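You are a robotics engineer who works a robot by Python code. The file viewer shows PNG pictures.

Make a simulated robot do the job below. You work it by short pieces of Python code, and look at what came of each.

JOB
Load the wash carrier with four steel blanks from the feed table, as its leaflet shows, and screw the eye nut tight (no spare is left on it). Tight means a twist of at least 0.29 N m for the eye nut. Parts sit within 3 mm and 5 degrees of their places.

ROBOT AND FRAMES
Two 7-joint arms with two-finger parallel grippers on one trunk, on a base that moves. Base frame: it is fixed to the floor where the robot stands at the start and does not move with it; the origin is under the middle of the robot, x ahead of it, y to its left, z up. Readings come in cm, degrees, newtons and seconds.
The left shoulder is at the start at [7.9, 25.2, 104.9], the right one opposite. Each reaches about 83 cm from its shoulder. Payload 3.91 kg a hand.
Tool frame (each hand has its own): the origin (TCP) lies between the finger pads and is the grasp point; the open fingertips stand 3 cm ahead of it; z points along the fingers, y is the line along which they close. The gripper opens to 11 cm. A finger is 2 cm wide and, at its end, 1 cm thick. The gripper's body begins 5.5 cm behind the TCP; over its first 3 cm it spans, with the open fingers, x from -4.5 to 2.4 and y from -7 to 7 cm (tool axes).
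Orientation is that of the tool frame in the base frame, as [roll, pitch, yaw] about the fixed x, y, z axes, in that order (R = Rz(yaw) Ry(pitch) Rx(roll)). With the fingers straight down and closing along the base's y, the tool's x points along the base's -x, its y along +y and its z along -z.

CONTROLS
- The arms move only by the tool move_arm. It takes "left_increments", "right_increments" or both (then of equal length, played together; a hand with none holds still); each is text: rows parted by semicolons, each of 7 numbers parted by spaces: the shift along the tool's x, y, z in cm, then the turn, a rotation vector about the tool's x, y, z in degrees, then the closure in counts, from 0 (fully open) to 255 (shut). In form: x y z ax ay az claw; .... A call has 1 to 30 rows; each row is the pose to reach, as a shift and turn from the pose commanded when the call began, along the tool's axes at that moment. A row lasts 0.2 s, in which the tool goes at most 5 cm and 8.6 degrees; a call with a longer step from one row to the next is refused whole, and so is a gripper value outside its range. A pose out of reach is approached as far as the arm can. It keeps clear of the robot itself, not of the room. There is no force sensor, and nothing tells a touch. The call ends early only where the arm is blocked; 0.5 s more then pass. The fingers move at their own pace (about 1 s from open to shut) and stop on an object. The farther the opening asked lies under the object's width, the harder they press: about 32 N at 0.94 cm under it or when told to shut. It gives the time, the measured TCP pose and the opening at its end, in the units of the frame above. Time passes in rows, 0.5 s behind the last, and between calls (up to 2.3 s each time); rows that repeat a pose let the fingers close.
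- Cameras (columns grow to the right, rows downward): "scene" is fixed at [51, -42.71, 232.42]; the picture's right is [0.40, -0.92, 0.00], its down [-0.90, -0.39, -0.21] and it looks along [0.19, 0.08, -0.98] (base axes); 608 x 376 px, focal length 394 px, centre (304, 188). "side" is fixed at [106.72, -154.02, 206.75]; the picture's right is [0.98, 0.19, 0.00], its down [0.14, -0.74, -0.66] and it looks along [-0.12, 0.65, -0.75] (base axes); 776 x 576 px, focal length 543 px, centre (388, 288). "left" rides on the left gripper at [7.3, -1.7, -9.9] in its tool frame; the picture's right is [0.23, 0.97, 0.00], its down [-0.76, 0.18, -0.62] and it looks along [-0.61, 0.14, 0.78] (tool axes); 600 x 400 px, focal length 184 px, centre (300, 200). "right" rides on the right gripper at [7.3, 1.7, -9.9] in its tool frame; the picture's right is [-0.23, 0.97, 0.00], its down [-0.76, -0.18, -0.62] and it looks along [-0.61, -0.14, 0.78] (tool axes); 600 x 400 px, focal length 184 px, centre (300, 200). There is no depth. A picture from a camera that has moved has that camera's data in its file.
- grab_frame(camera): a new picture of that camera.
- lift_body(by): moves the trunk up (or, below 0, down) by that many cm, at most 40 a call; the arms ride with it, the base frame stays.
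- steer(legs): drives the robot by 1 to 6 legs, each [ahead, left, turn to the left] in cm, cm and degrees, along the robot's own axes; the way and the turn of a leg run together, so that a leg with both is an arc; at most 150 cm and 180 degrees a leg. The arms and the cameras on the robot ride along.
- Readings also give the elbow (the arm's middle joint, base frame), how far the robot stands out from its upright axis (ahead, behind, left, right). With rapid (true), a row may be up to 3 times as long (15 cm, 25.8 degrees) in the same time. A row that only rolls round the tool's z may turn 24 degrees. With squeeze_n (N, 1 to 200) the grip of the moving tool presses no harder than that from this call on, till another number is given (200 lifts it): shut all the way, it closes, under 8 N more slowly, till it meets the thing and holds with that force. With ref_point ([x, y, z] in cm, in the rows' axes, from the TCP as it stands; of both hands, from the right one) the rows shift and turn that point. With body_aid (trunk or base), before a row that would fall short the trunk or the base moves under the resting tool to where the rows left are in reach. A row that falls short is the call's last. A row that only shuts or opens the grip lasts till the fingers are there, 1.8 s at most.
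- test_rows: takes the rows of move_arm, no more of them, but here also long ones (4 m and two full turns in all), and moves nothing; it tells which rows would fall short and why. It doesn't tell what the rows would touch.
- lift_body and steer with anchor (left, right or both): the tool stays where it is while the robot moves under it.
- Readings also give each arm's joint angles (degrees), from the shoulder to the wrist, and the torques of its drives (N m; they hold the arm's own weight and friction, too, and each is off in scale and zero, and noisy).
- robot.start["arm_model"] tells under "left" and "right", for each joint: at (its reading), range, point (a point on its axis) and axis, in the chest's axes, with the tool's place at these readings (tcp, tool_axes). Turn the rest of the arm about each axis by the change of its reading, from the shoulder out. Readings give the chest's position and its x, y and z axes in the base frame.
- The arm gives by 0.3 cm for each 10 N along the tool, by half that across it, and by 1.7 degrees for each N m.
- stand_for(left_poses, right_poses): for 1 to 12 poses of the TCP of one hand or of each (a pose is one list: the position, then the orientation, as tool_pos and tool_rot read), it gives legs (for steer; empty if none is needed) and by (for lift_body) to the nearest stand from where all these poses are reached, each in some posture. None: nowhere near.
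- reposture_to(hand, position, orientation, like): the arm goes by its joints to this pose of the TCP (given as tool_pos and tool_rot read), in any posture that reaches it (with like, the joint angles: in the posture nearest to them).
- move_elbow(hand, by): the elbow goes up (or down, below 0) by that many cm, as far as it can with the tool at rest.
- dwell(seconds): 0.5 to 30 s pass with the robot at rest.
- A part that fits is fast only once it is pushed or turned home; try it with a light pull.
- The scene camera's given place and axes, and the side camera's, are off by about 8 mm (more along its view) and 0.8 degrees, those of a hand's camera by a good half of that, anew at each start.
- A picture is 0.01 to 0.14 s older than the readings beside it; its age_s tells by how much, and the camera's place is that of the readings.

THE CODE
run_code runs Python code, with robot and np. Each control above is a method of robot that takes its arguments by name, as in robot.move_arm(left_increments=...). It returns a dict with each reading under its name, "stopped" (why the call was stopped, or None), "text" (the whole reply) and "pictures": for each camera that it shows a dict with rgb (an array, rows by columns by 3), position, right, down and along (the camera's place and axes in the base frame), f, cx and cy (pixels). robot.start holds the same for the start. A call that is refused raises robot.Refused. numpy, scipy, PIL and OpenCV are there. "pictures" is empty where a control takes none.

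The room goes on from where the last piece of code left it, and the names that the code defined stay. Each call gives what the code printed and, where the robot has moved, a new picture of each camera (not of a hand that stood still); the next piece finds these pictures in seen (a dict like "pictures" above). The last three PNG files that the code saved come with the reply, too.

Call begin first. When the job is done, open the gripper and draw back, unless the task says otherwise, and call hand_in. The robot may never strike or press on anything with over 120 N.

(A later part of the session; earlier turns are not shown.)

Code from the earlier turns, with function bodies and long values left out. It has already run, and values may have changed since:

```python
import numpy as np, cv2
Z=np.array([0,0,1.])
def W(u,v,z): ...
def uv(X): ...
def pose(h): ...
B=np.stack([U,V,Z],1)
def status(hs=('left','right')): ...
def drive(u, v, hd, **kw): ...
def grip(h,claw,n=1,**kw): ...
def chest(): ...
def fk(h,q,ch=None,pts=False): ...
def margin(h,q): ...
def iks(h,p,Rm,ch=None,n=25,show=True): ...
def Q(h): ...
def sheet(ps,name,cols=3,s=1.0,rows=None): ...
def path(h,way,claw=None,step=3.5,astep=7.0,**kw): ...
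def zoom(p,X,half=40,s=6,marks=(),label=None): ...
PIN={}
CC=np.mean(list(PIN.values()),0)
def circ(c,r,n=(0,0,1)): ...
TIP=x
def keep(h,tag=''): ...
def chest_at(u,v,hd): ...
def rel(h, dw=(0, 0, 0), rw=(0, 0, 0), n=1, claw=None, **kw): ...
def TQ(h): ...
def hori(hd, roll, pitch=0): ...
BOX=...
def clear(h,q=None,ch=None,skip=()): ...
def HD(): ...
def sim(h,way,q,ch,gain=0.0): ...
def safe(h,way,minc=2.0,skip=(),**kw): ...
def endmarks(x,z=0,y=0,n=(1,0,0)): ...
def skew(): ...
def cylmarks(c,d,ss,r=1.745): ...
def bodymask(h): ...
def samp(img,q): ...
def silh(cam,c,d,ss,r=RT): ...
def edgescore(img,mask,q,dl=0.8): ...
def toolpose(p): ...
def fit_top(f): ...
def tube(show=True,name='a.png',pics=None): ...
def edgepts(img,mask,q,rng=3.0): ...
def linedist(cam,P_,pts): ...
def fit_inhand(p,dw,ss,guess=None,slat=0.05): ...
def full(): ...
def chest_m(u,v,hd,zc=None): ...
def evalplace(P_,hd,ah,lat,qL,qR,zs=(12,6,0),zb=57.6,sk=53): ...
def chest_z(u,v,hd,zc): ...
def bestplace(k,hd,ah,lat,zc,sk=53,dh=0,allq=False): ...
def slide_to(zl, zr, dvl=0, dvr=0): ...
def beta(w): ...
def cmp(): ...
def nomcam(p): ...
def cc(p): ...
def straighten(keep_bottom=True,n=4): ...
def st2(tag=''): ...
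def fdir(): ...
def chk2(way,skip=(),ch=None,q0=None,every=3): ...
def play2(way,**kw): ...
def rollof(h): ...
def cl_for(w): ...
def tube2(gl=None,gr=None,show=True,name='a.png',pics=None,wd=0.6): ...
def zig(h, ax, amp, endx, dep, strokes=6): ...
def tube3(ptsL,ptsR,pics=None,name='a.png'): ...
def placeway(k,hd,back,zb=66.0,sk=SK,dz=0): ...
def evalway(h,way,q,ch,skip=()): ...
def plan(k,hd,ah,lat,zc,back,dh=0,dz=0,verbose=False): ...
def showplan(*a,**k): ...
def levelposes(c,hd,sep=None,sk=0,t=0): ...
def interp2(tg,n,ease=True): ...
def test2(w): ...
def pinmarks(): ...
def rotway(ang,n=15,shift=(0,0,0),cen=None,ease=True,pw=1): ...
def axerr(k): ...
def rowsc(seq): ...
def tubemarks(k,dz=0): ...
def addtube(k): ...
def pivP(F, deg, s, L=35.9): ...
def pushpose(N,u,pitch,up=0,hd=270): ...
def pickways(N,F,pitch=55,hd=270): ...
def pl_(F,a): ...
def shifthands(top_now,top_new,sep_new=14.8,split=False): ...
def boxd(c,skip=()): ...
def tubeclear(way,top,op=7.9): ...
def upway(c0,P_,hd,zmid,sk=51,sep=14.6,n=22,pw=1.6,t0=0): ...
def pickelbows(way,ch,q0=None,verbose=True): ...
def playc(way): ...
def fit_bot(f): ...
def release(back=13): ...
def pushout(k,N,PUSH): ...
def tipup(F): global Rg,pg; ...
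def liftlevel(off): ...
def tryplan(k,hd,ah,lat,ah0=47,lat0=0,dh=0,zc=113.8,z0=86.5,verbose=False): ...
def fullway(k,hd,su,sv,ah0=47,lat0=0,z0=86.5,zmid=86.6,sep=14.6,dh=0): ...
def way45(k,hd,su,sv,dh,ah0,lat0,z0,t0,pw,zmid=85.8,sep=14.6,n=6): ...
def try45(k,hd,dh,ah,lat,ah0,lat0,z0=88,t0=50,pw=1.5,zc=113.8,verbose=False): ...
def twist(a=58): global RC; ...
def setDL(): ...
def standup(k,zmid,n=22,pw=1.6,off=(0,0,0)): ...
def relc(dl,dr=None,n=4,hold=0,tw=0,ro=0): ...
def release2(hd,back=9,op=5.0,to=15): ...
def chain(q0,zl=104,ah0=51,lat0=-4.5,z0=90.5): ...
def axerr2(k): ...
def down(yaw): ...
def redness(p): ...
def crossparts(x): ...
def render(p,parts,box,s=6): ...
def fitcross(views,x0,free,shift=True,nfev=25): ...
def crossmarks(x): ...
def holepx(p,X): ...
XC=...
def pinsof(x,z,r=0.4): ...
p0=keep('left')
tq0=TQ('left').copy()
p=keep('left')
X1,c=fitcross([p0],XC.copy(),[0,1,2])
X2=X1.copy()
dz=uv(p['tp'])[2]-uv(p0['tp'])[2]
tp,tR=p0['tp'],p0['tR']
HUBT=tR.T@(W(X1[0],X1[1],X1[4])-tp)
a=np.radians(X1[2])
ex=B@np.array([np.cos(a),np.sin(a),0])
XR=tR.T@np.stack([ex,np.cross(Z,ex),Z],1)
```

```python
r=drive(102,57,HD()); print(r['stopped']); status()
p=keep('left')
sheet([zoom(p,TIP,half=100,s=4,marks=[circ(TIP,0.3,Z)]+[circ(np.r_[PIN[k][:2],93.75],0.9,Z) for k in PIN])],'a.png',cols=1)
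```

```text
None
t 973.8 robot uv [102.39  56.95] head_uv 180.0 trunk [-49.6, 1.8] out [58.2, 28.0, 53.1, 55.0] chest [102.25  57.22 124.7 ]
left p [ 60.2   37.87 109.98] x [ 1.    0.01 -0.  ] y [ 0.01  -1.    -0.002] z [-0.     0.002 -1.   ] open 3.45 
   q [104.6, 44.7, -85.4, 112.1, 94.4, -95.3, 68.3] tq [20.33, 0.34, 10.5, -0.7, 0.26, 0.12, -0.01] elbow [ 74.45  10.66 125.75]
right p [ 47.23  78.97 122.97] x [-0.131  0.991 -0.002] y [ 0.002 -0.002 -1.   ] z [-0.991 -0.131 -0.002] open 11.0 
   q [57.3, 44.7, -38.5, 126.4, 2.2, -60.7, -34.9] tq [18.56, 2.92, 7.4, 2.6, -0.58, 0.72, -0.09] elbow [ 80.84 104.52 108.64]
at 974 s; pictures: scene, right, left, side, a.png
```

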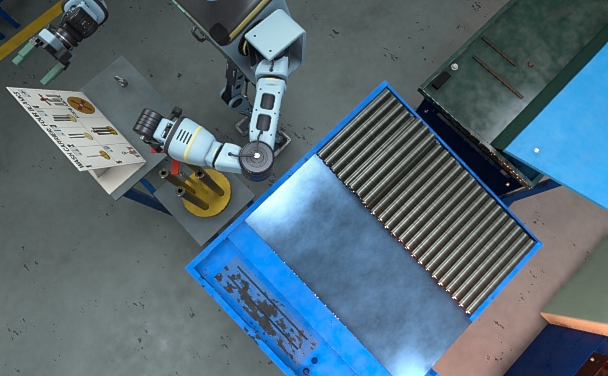

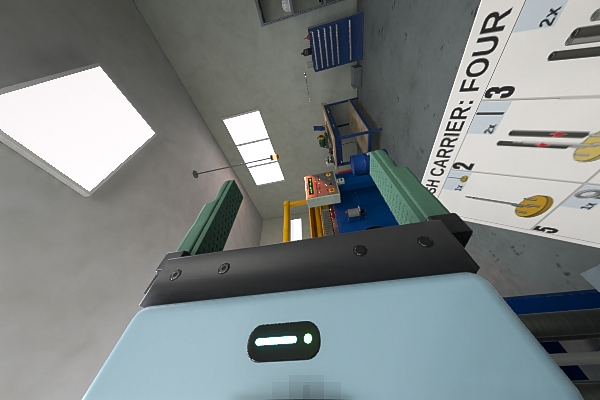

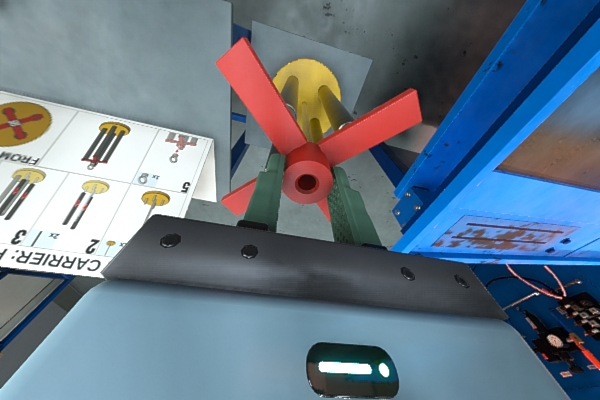

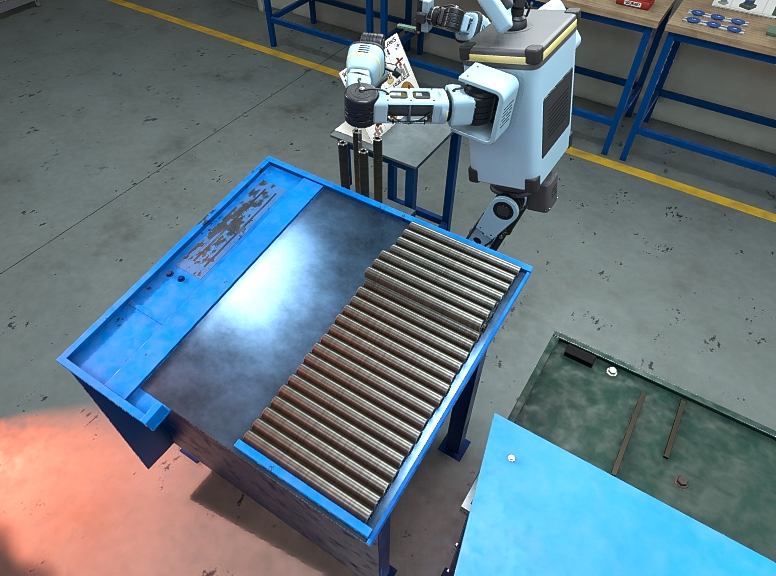

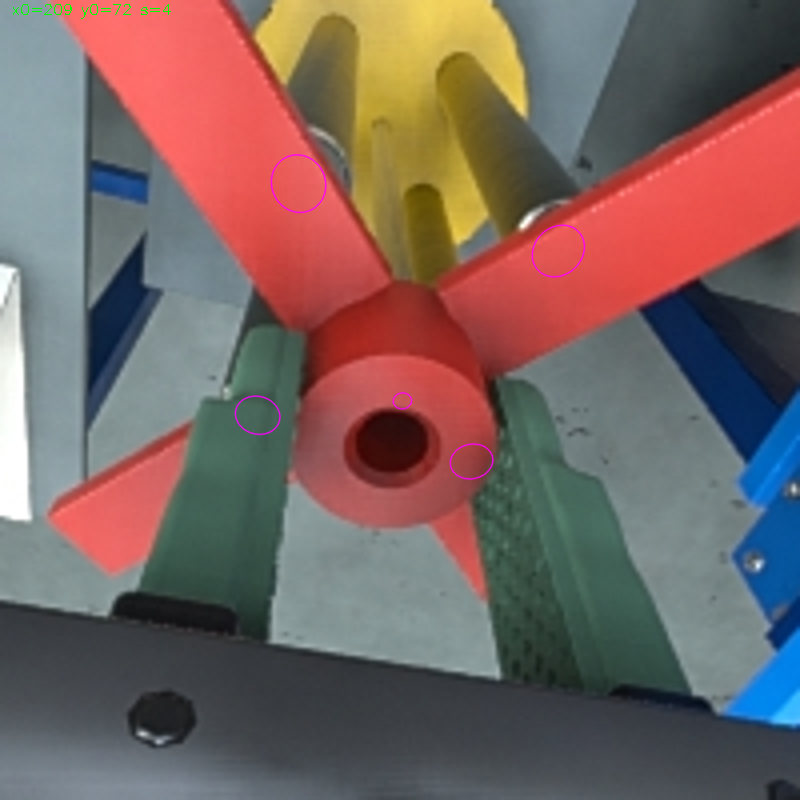

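```python
PY=np.mean([ (np.degrees(np.arctan2(*(uv(PIN[k])-uv(CC))[[1,0]]))%90) for k in PIN]); print('pin yaw',PY)
def crosspose(c,zb,yaw=PY):
    a=np.radians(yaw);ex=B@np.array([np.cos(a),np.sin(a),0]);Rw=np.stack([ex,np.cross(Z,ex),Z],1)
    Rm=Rw@XR.T; return np.r_[c[:2],zb]-Rm@HUBT,Rm
def crossnow():
    p,Rm=pose('left');c=uv(p+Rm@HUBT);Rw=Rm@XR;e=uv(Rw[:,0]);n=uv(Rw[:,2])
    return c,np.degrees(np.arctan2(e[1],e[0])),np.degrees(n[:2])
r=safe('left',[crosspose(TIP,106.5)],step=2); print(crossnow())
way=[(W(58,76,117),hori(220,-90)),(W(62.7,64,104),hori(262,-90)),(W(62.7,53,98),hori(270,-90))]
for q,e in sim('right',way,Q('right'),chest()): print(q.round(0),round(e,2),round(margin('right',q)),clear('right',q),uv(fk('right',q,chest(),True)[2][3]).round(0))
BOX['nut']=([59,83,77],[67,91,87])
r=safe('right',way,minc=3); status()
p=keep('left');pr=keep('right')
mk=[circ(TIP,0.3,Z)]+[circ(np.r_[PIN[k][:2],93.75],0.9,Z) for k in PIN]
sheet([zoom(p,TIP,half=60,s=6,marks=mk),zoom(pr,TIP,half=90,s=4,marks=mk)],'a.png',cols=2)
```

```text
pin yaw 45.2024858509063
(array([ 55.3 ,  35.83, 106.58]), np.float64(45.40634623330904), array([0., 0.]))
[ 39.  66. -35. 137.  13. -20. -33.] 0.0 7 [(17.9, 'body', 'strut'), (20.0, 'cam', 'strut')] [ 91. 112. 112.]
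[ 72.  54. -91. 113.  11.  24. -40.] 0.0 31 [(8.3, 'cam', 'strut'), (14.2, 'wrist', 'strut')] [ 81. 108. 113.]
[ 70.  33. -94.  97.   8.  27. -42.] 0.0 47 [(9.8, 'cam', 'strut'), (10.2, 'cam', 'leaf3')] [ 75.  98. 109.]
t 978.3 robot uv [102.39  56.94] head_uv 180.0 trunk [-49.6, 1.8] out [52.0, 28.0, 52.6, 47.4] chest [102.25  57.23 124.7 ]
left p [ 55.28  35.83 110.64] x [ 1.     0.01  -0.003] y [ 0.01  -1.    -0.002] z [-0.004  0.002 -1.   ] open 3.45 
   q [104.5, 43.0, -84.8, 100.8, 93.4, -96.5, 58.7] tq [22.03, 0.14, 10.98, -0.47, 0.18, 0.07, -0.01] elbow [ 73.41  11.33 126.19]
right p [62.64 52.97 98.41] x [-1.    -0.002 -0.   ] y [ 0.    -0.002 -1.   ] z [ 0.002 -1.     0.002] open 11.0 
   q [67.0, 33.4, -89.9, 97.0, -0.1, 26.5, -34.5] tq [20.39, -0.28, 8.05, 4.12, 0.28, 0.84, -0.12] elbow [ 76.14  98.11 107.67]
at 978 s; pictures: scene, right, left, side, a.png
```

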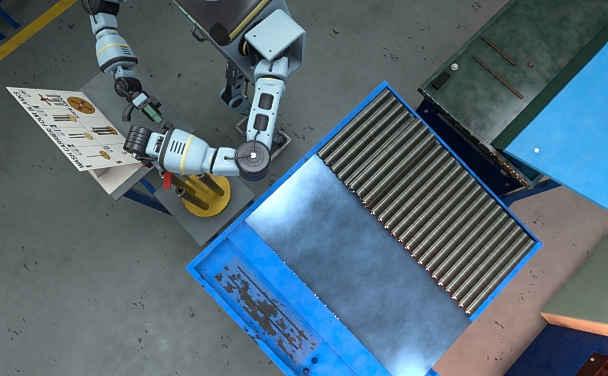

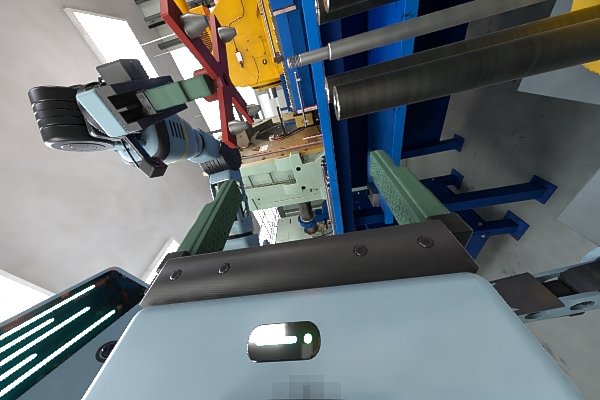

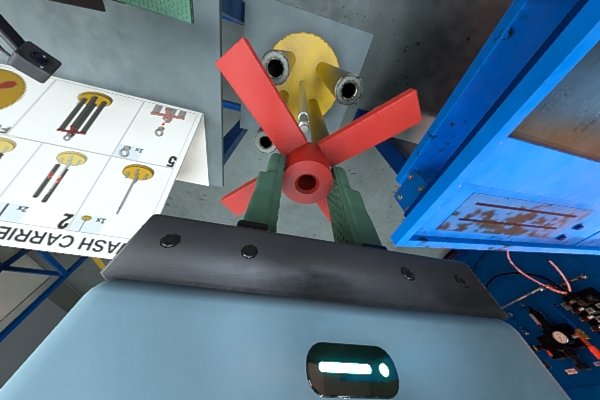

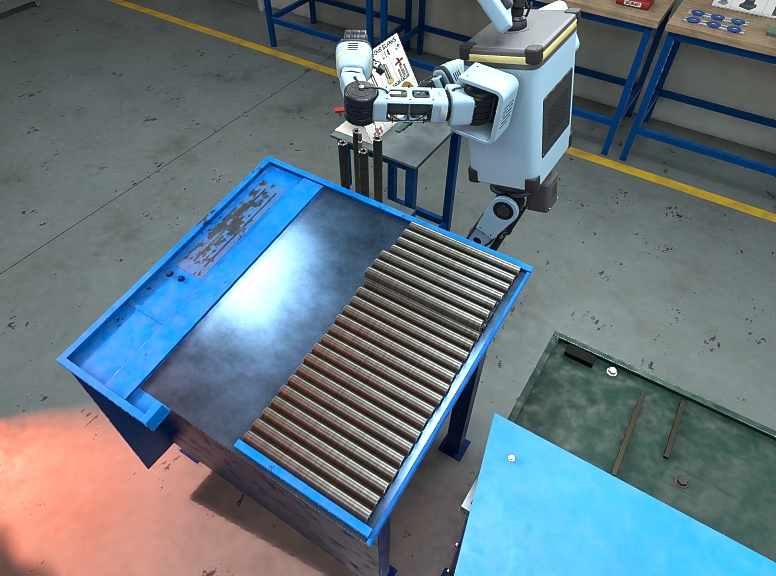

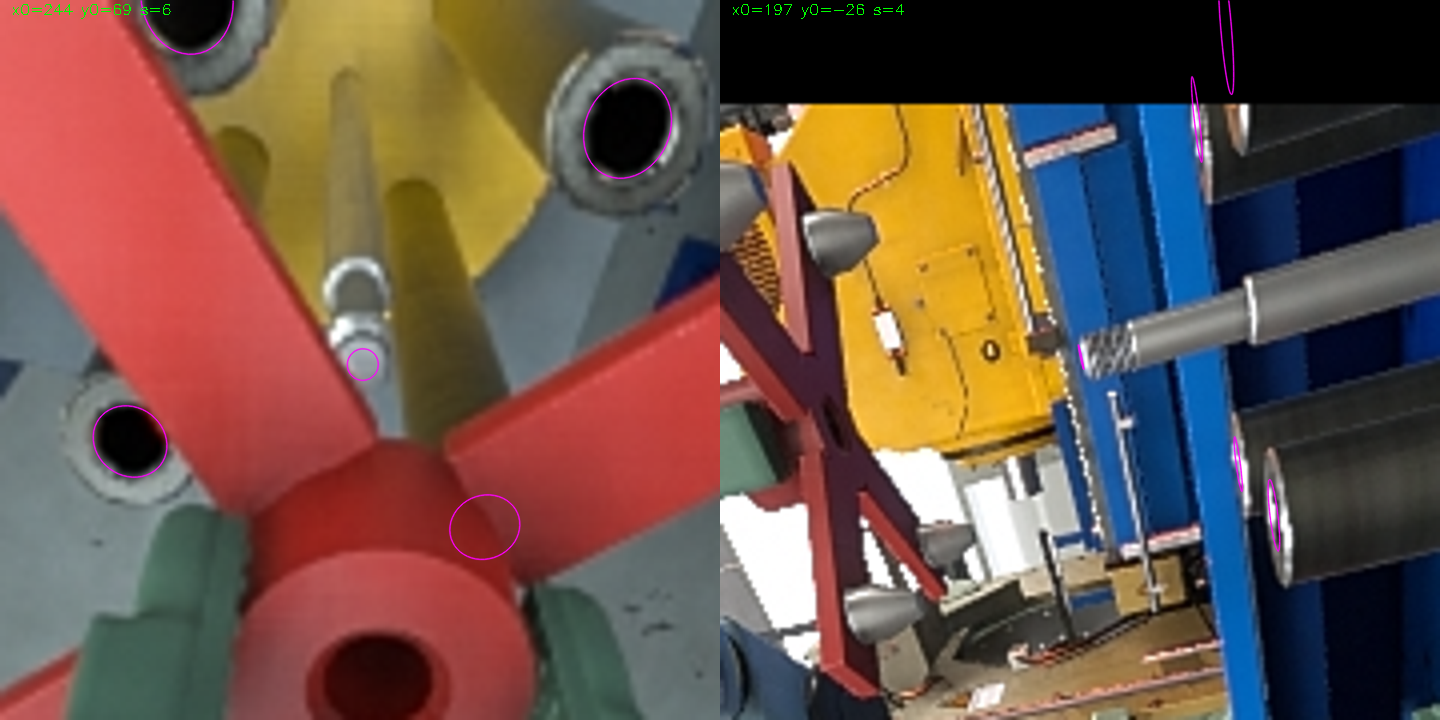

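```python
r=safe('right',[(W(59.5,51,97),hori(270,-90))],minc=3)
r=path('left',[crosspose(TIP,99.4)],step=1.5); print(crossnow())
def xm():
    c,yaw,_=crossnow(); x=X1.copy(); x[:2]=c[:2]; x[2]=yaw; x[3:6]+=c[2]-X1[4]; return x
def look(half=(70,70),s=5):
    p=keep('left');pr=keep('right');x=xm()
    mk=[circ(TIP,0.3,Z)]+[circ(np.r_[PIN[k][:2],93.75],0.9,Z) for k in PIN]
    hb=[circ(W(x[0],x[1],x[4]),0.75,Z),np.array([W(x[0],x[1],x[4]),W(x[0],x[1],x[4]-3)])]
    sheet([zoom(p,W(x[0],x[1],x[4]),half=half[0],s=s,marks=crossmarks(x)),zoom(pr,TIP,half=half[1],s=s,marks=mk+hb+crossmarks(x))],'a.png',cols=2)
    sheet([zoom(pr,TIP,half=35,s=12),zoom(pr,TIP,half=35,s=12,marks=hb+[np.array([TIP+2*Z,TIP-6*Z])])],'b.png',cols=2)
    return p,pr
p,pr=look(half=(90,90),s=4)
```

```text
(array([55.34, 35.81, 99.14]), np.float64(45.0), array([0., 0.]))
at 981 s; pictures: scene, right, left, side, a.png, b.png
```

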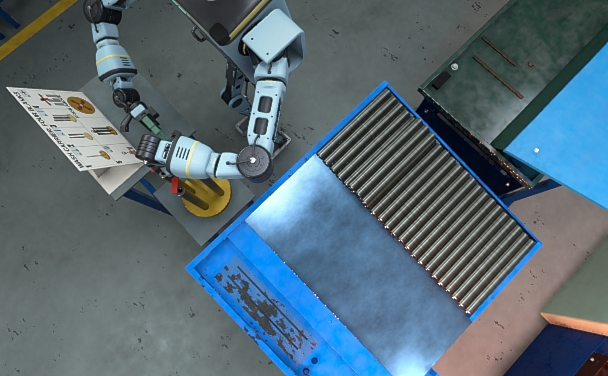

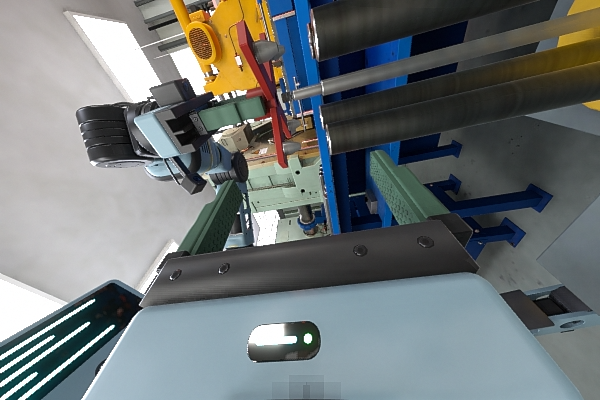

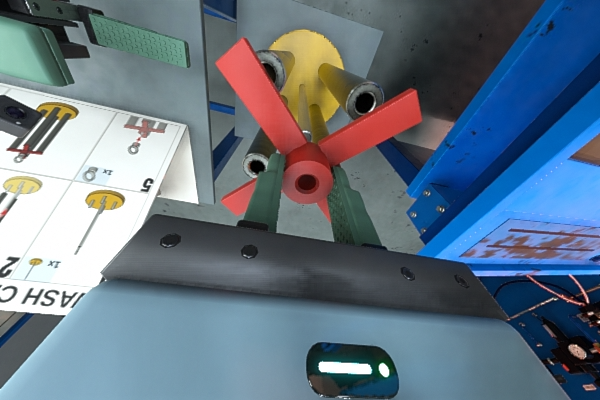

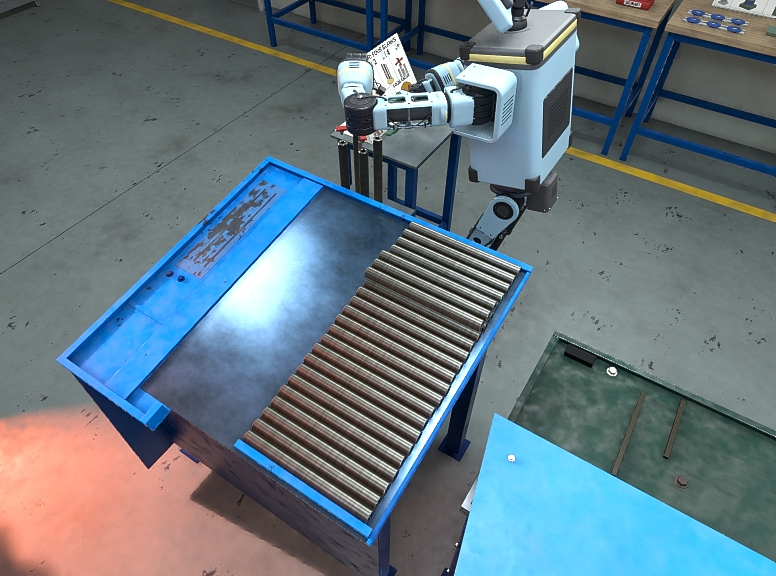

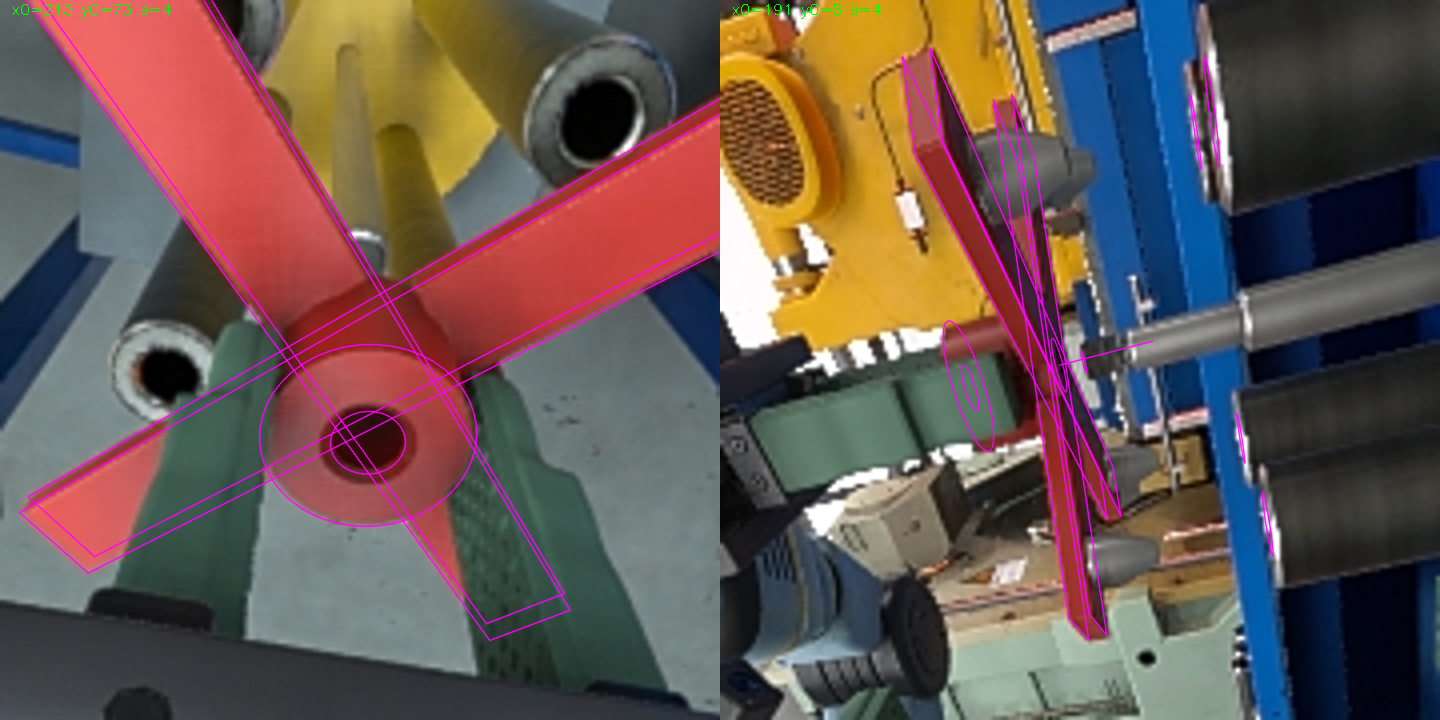

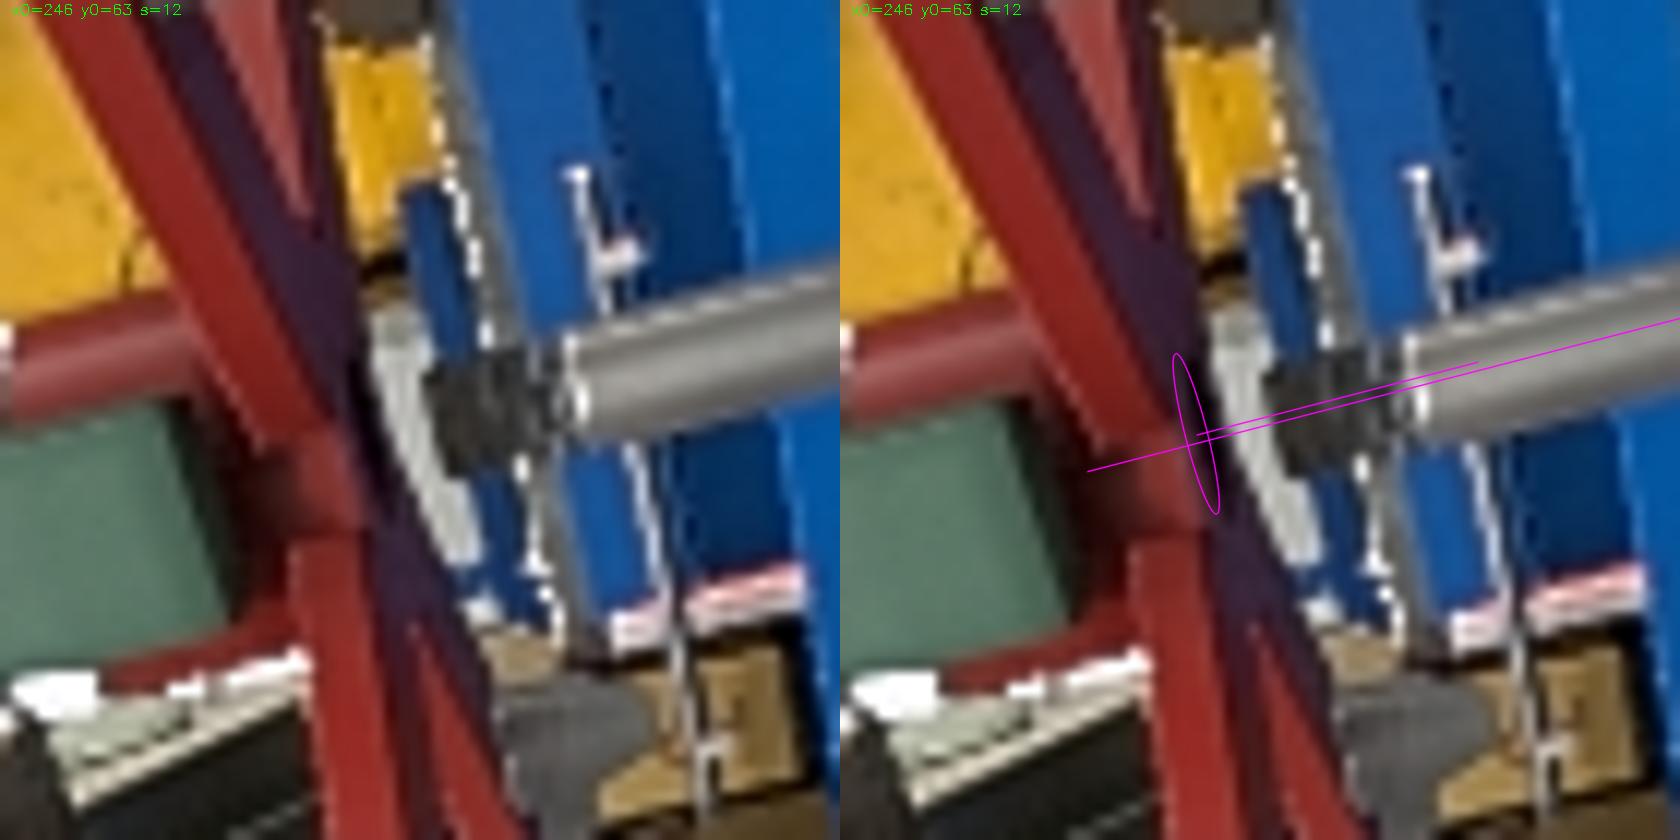

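```python
r=rel('left',(0.08,0.03,-0.2),n=1); print(crossnow(),TQ('left'))
r=rel('left',(0,0,-1.0),n=4); print(crossnow(),TQ('left'))
c,_,_=crossnow()
if c[2]<98.15:
    r=rel('left',(0,0,-1.2),n=4); print(crossnow(),TQ('left'))
p,pr=look(half=(90,90),s=4)
```

```text
(array([55.37, 35.9 , 99.21]), np.float64(45.0), array([0., 0.])) [21.97  0.17 10.51  0.57  0.11 -0.03  0.05]
(array([55.44, 35.87, 98.19]), np.float64(45.0), array([0., 0.])) [22.26 -0.65 10.67  1.31  0.46 -0.07  0.02]
at 982 s; pictures: scene, left, side, a.png, b.png
```

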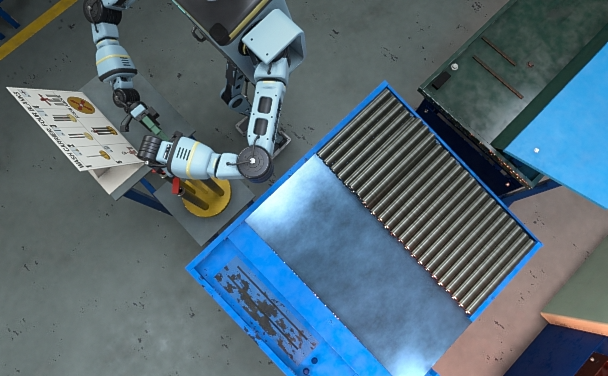

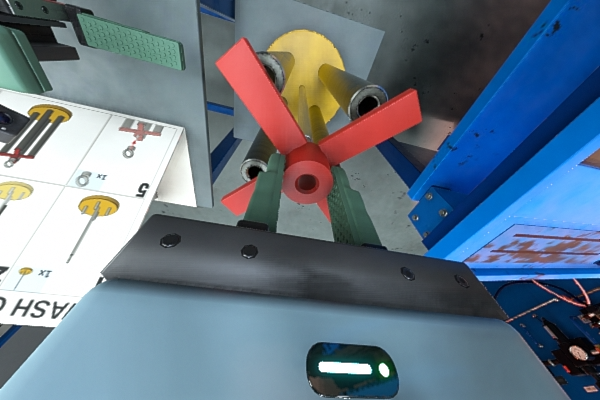

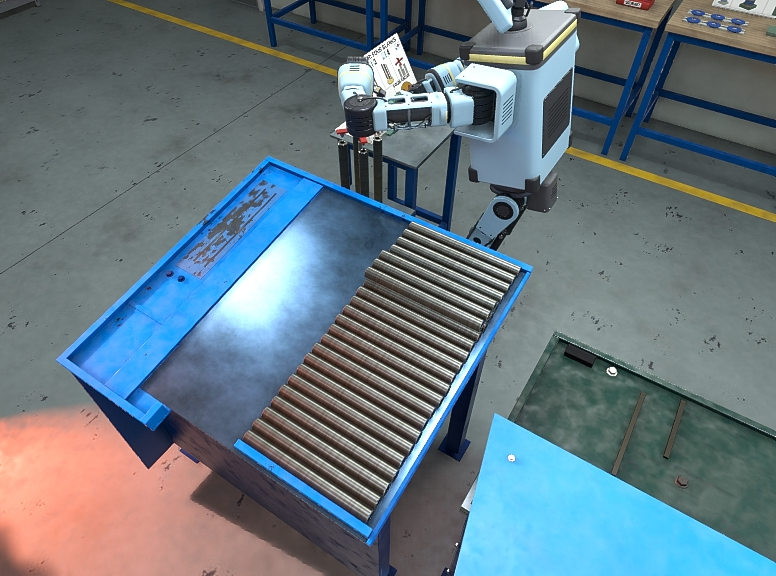

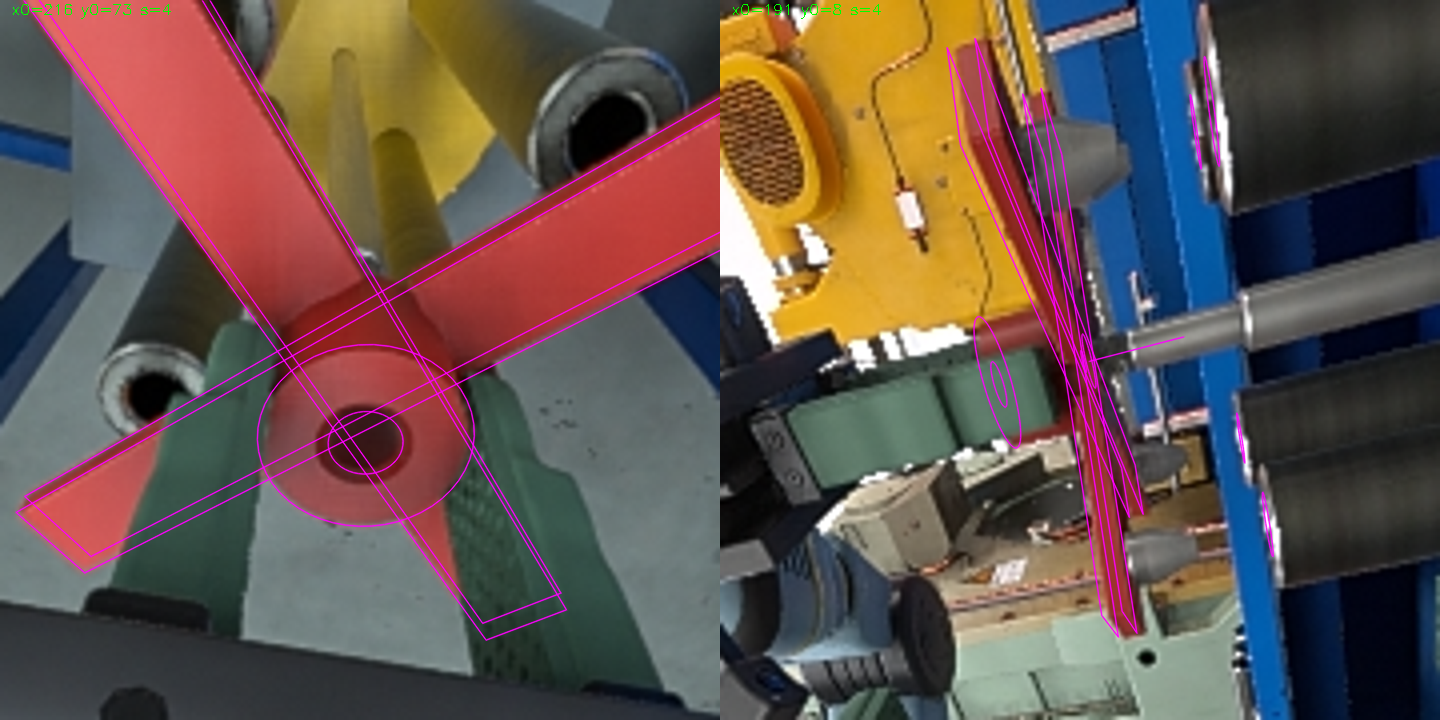

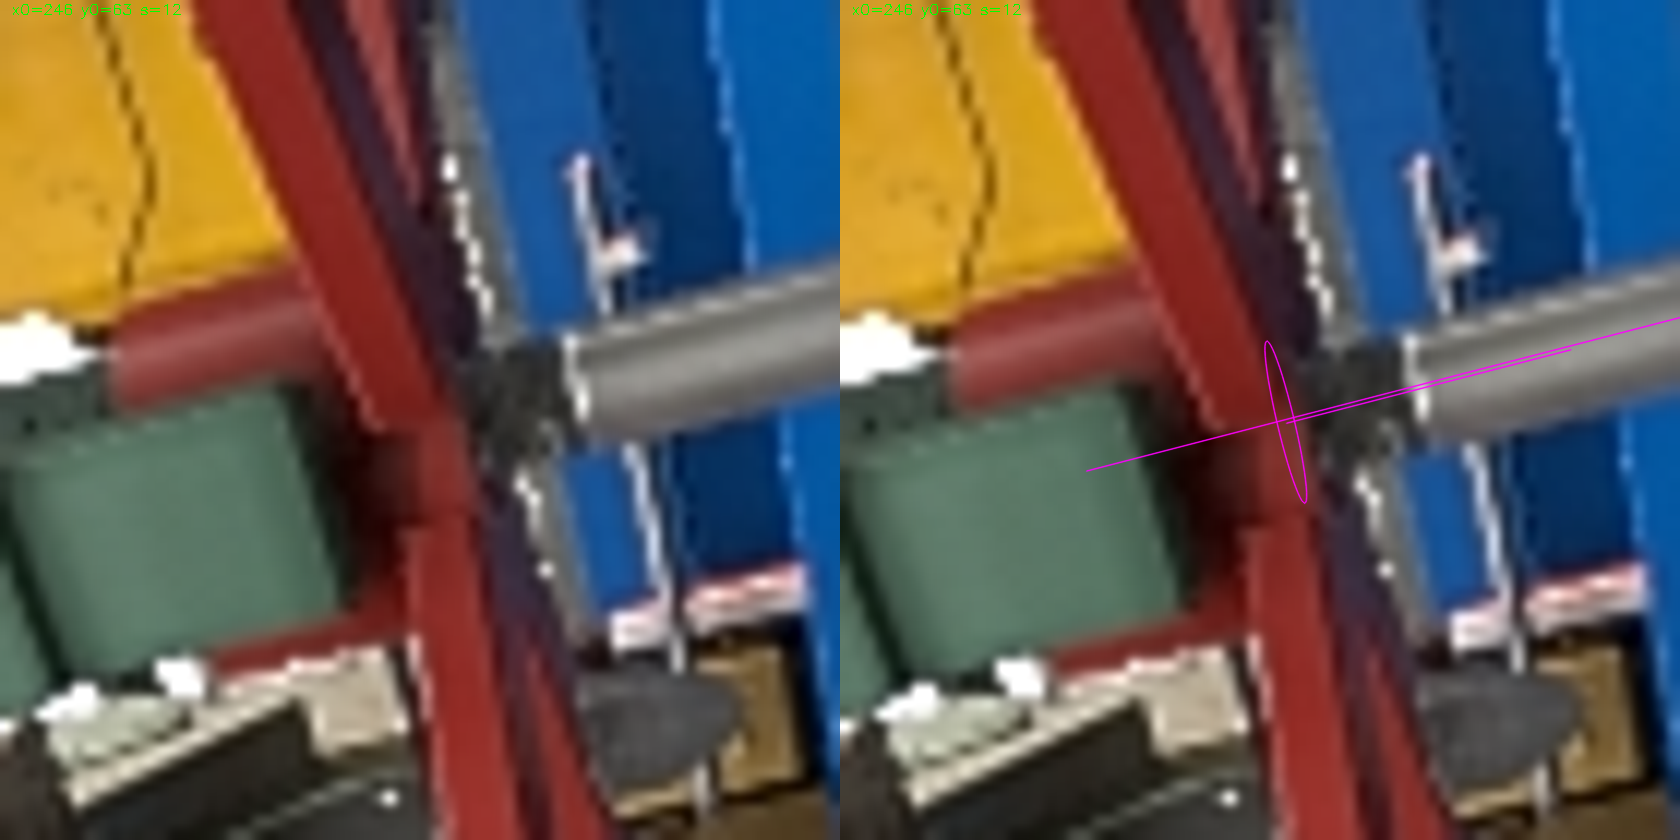

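```python
for i in range(3):
    z0=crossnow()[0][2]
    r=rel('left',(0,0,-0.9),n=3); c=crossnow(); print(c,TQ('left'))
    if z0-c[0][2]<0.65: print('resist');break
p,pr=look(half=(90,90),s=4)
```

```text
(array([55.53, 35.85, 97.34]), np.float64(45.0), array([ 0.5729578, -0.       ])) [20.49 -0.11 10.32  1.56  0.66 -0.05 -0.01]
(array([55.54, 35.83, 96.37]), np.float64(45.0), array([0., 0.])) [21.6  -0.69 10.24  1.21  0.65  0.06  0.  ]
(array([55.5 , 35.92, 95.37]), np.float64(45.0), array([-0.,  0.])) [22.08  0.14 11.21  1.37  0.18 -0.02  0.  ]
at 985 s; pictures: scene, left, side, a.png, b.png
```

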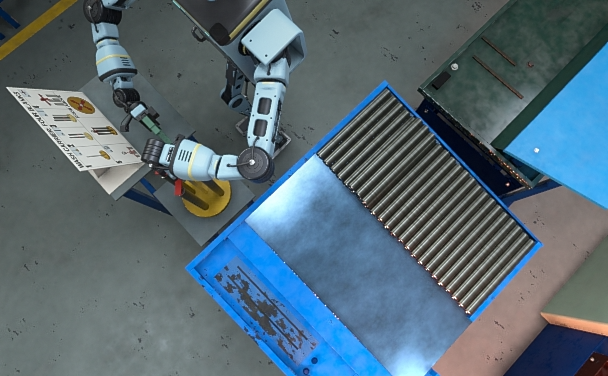

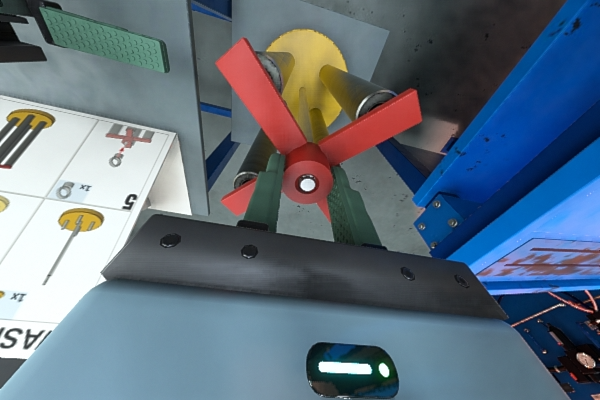

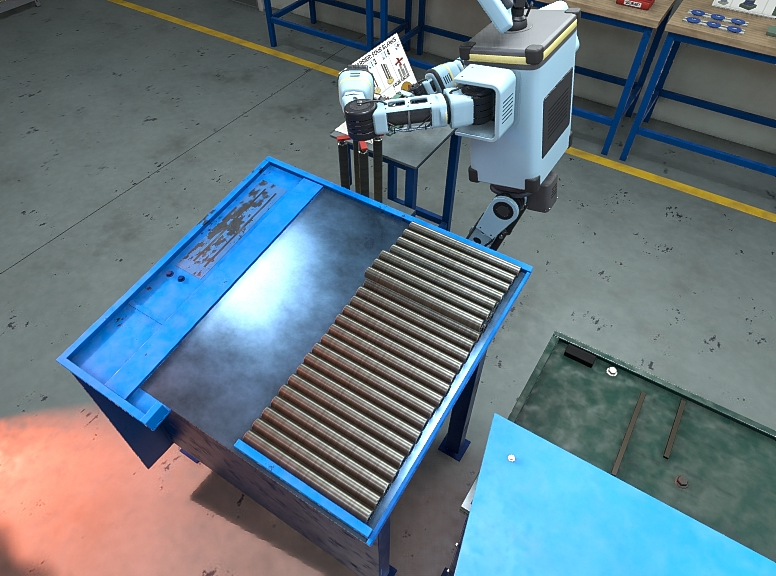

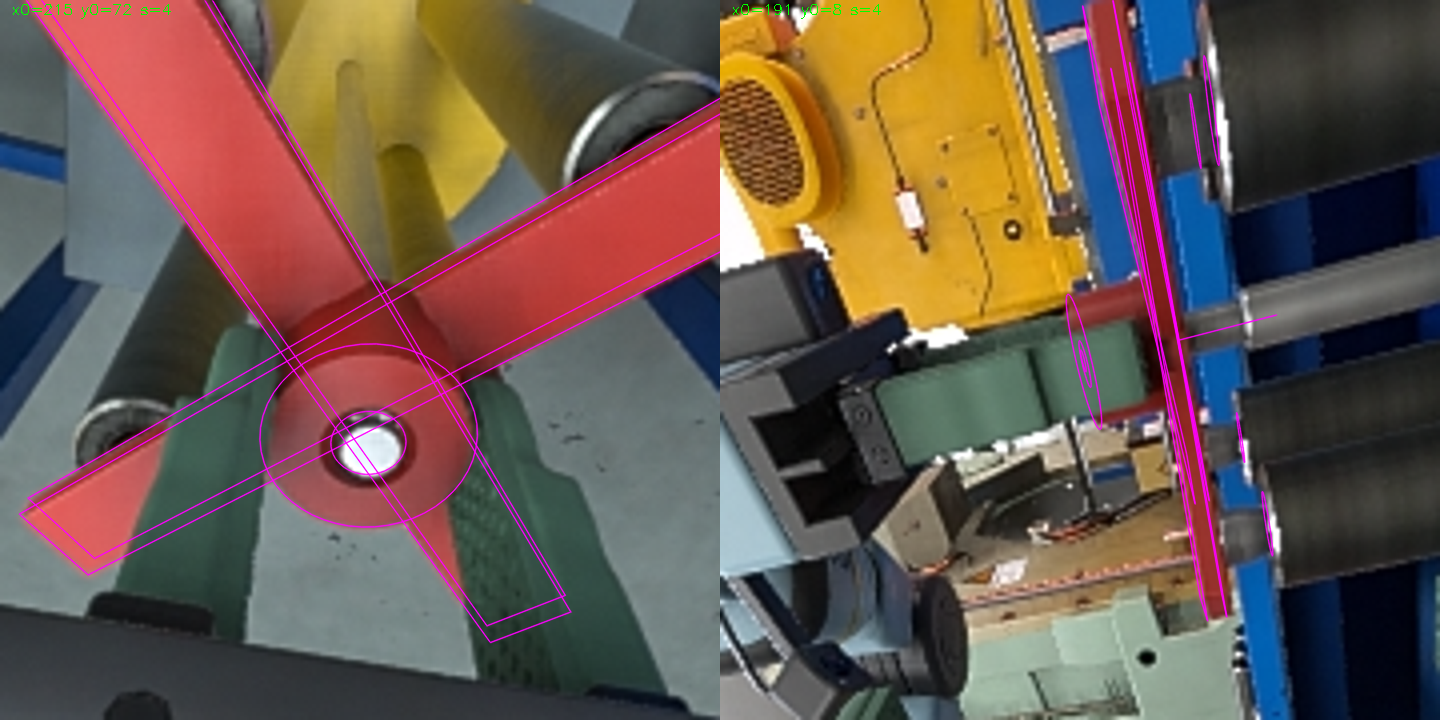

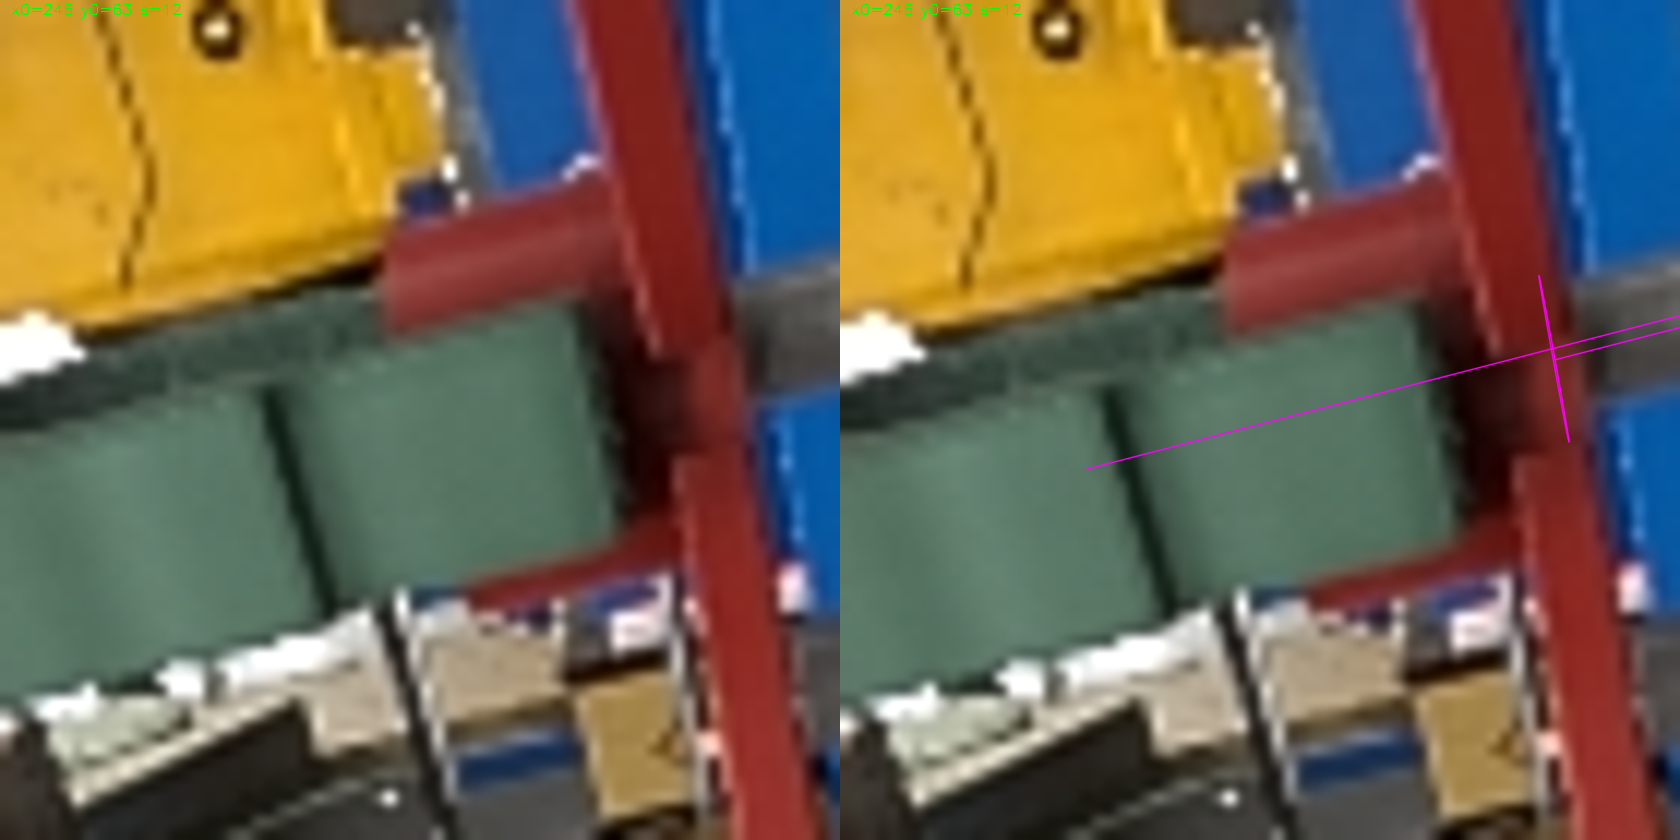

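```python
for dz,du in ((0.7,-0.06),(0.6,0),(0.3,0),(0.2,0)):
    z0=crossnow()[0][2]
    r=rel('left',(du,0,-dz),n=3); c=crossnow(); print(c,TQ('left'))
    if z0-c[0][2]<dz*0.6: print('resist');break
p,pr=look(half=(90,90),s=4)
sheet([zoom(pr,np.r_[TIP[:2],95.5],half=90,s=7)],'b.png',cols=1)
```

```text
(array([55.39, 35.81, 94.73]), np.float64(45.0), array([0., 0.])) [20.72 -1.3  10.4   1.64  0.58  0.19  0.03]
(array([55.4 , 35.92, 94.19]), np.float64(45.0), array([-0.,  0.])) [22.08  0.7  10.96  1.24  0.13 -0.04  0.  ]
(array([55.45, 35.86, 93.98]), np.float64(45.0), array([-0.,  0.])) [18.13 -0.89  9.13  1.14  0.46  0.4  -0.01]
(array([55.44, 35.86, 93.98]), np.float64(45.0), array([-0.,  0.])) [15.65 -0.39  7.29  0.61  0.14  0.38 -0.07]
resist
at 988 s; pictures: scene, left, side, a.png, b.png
```

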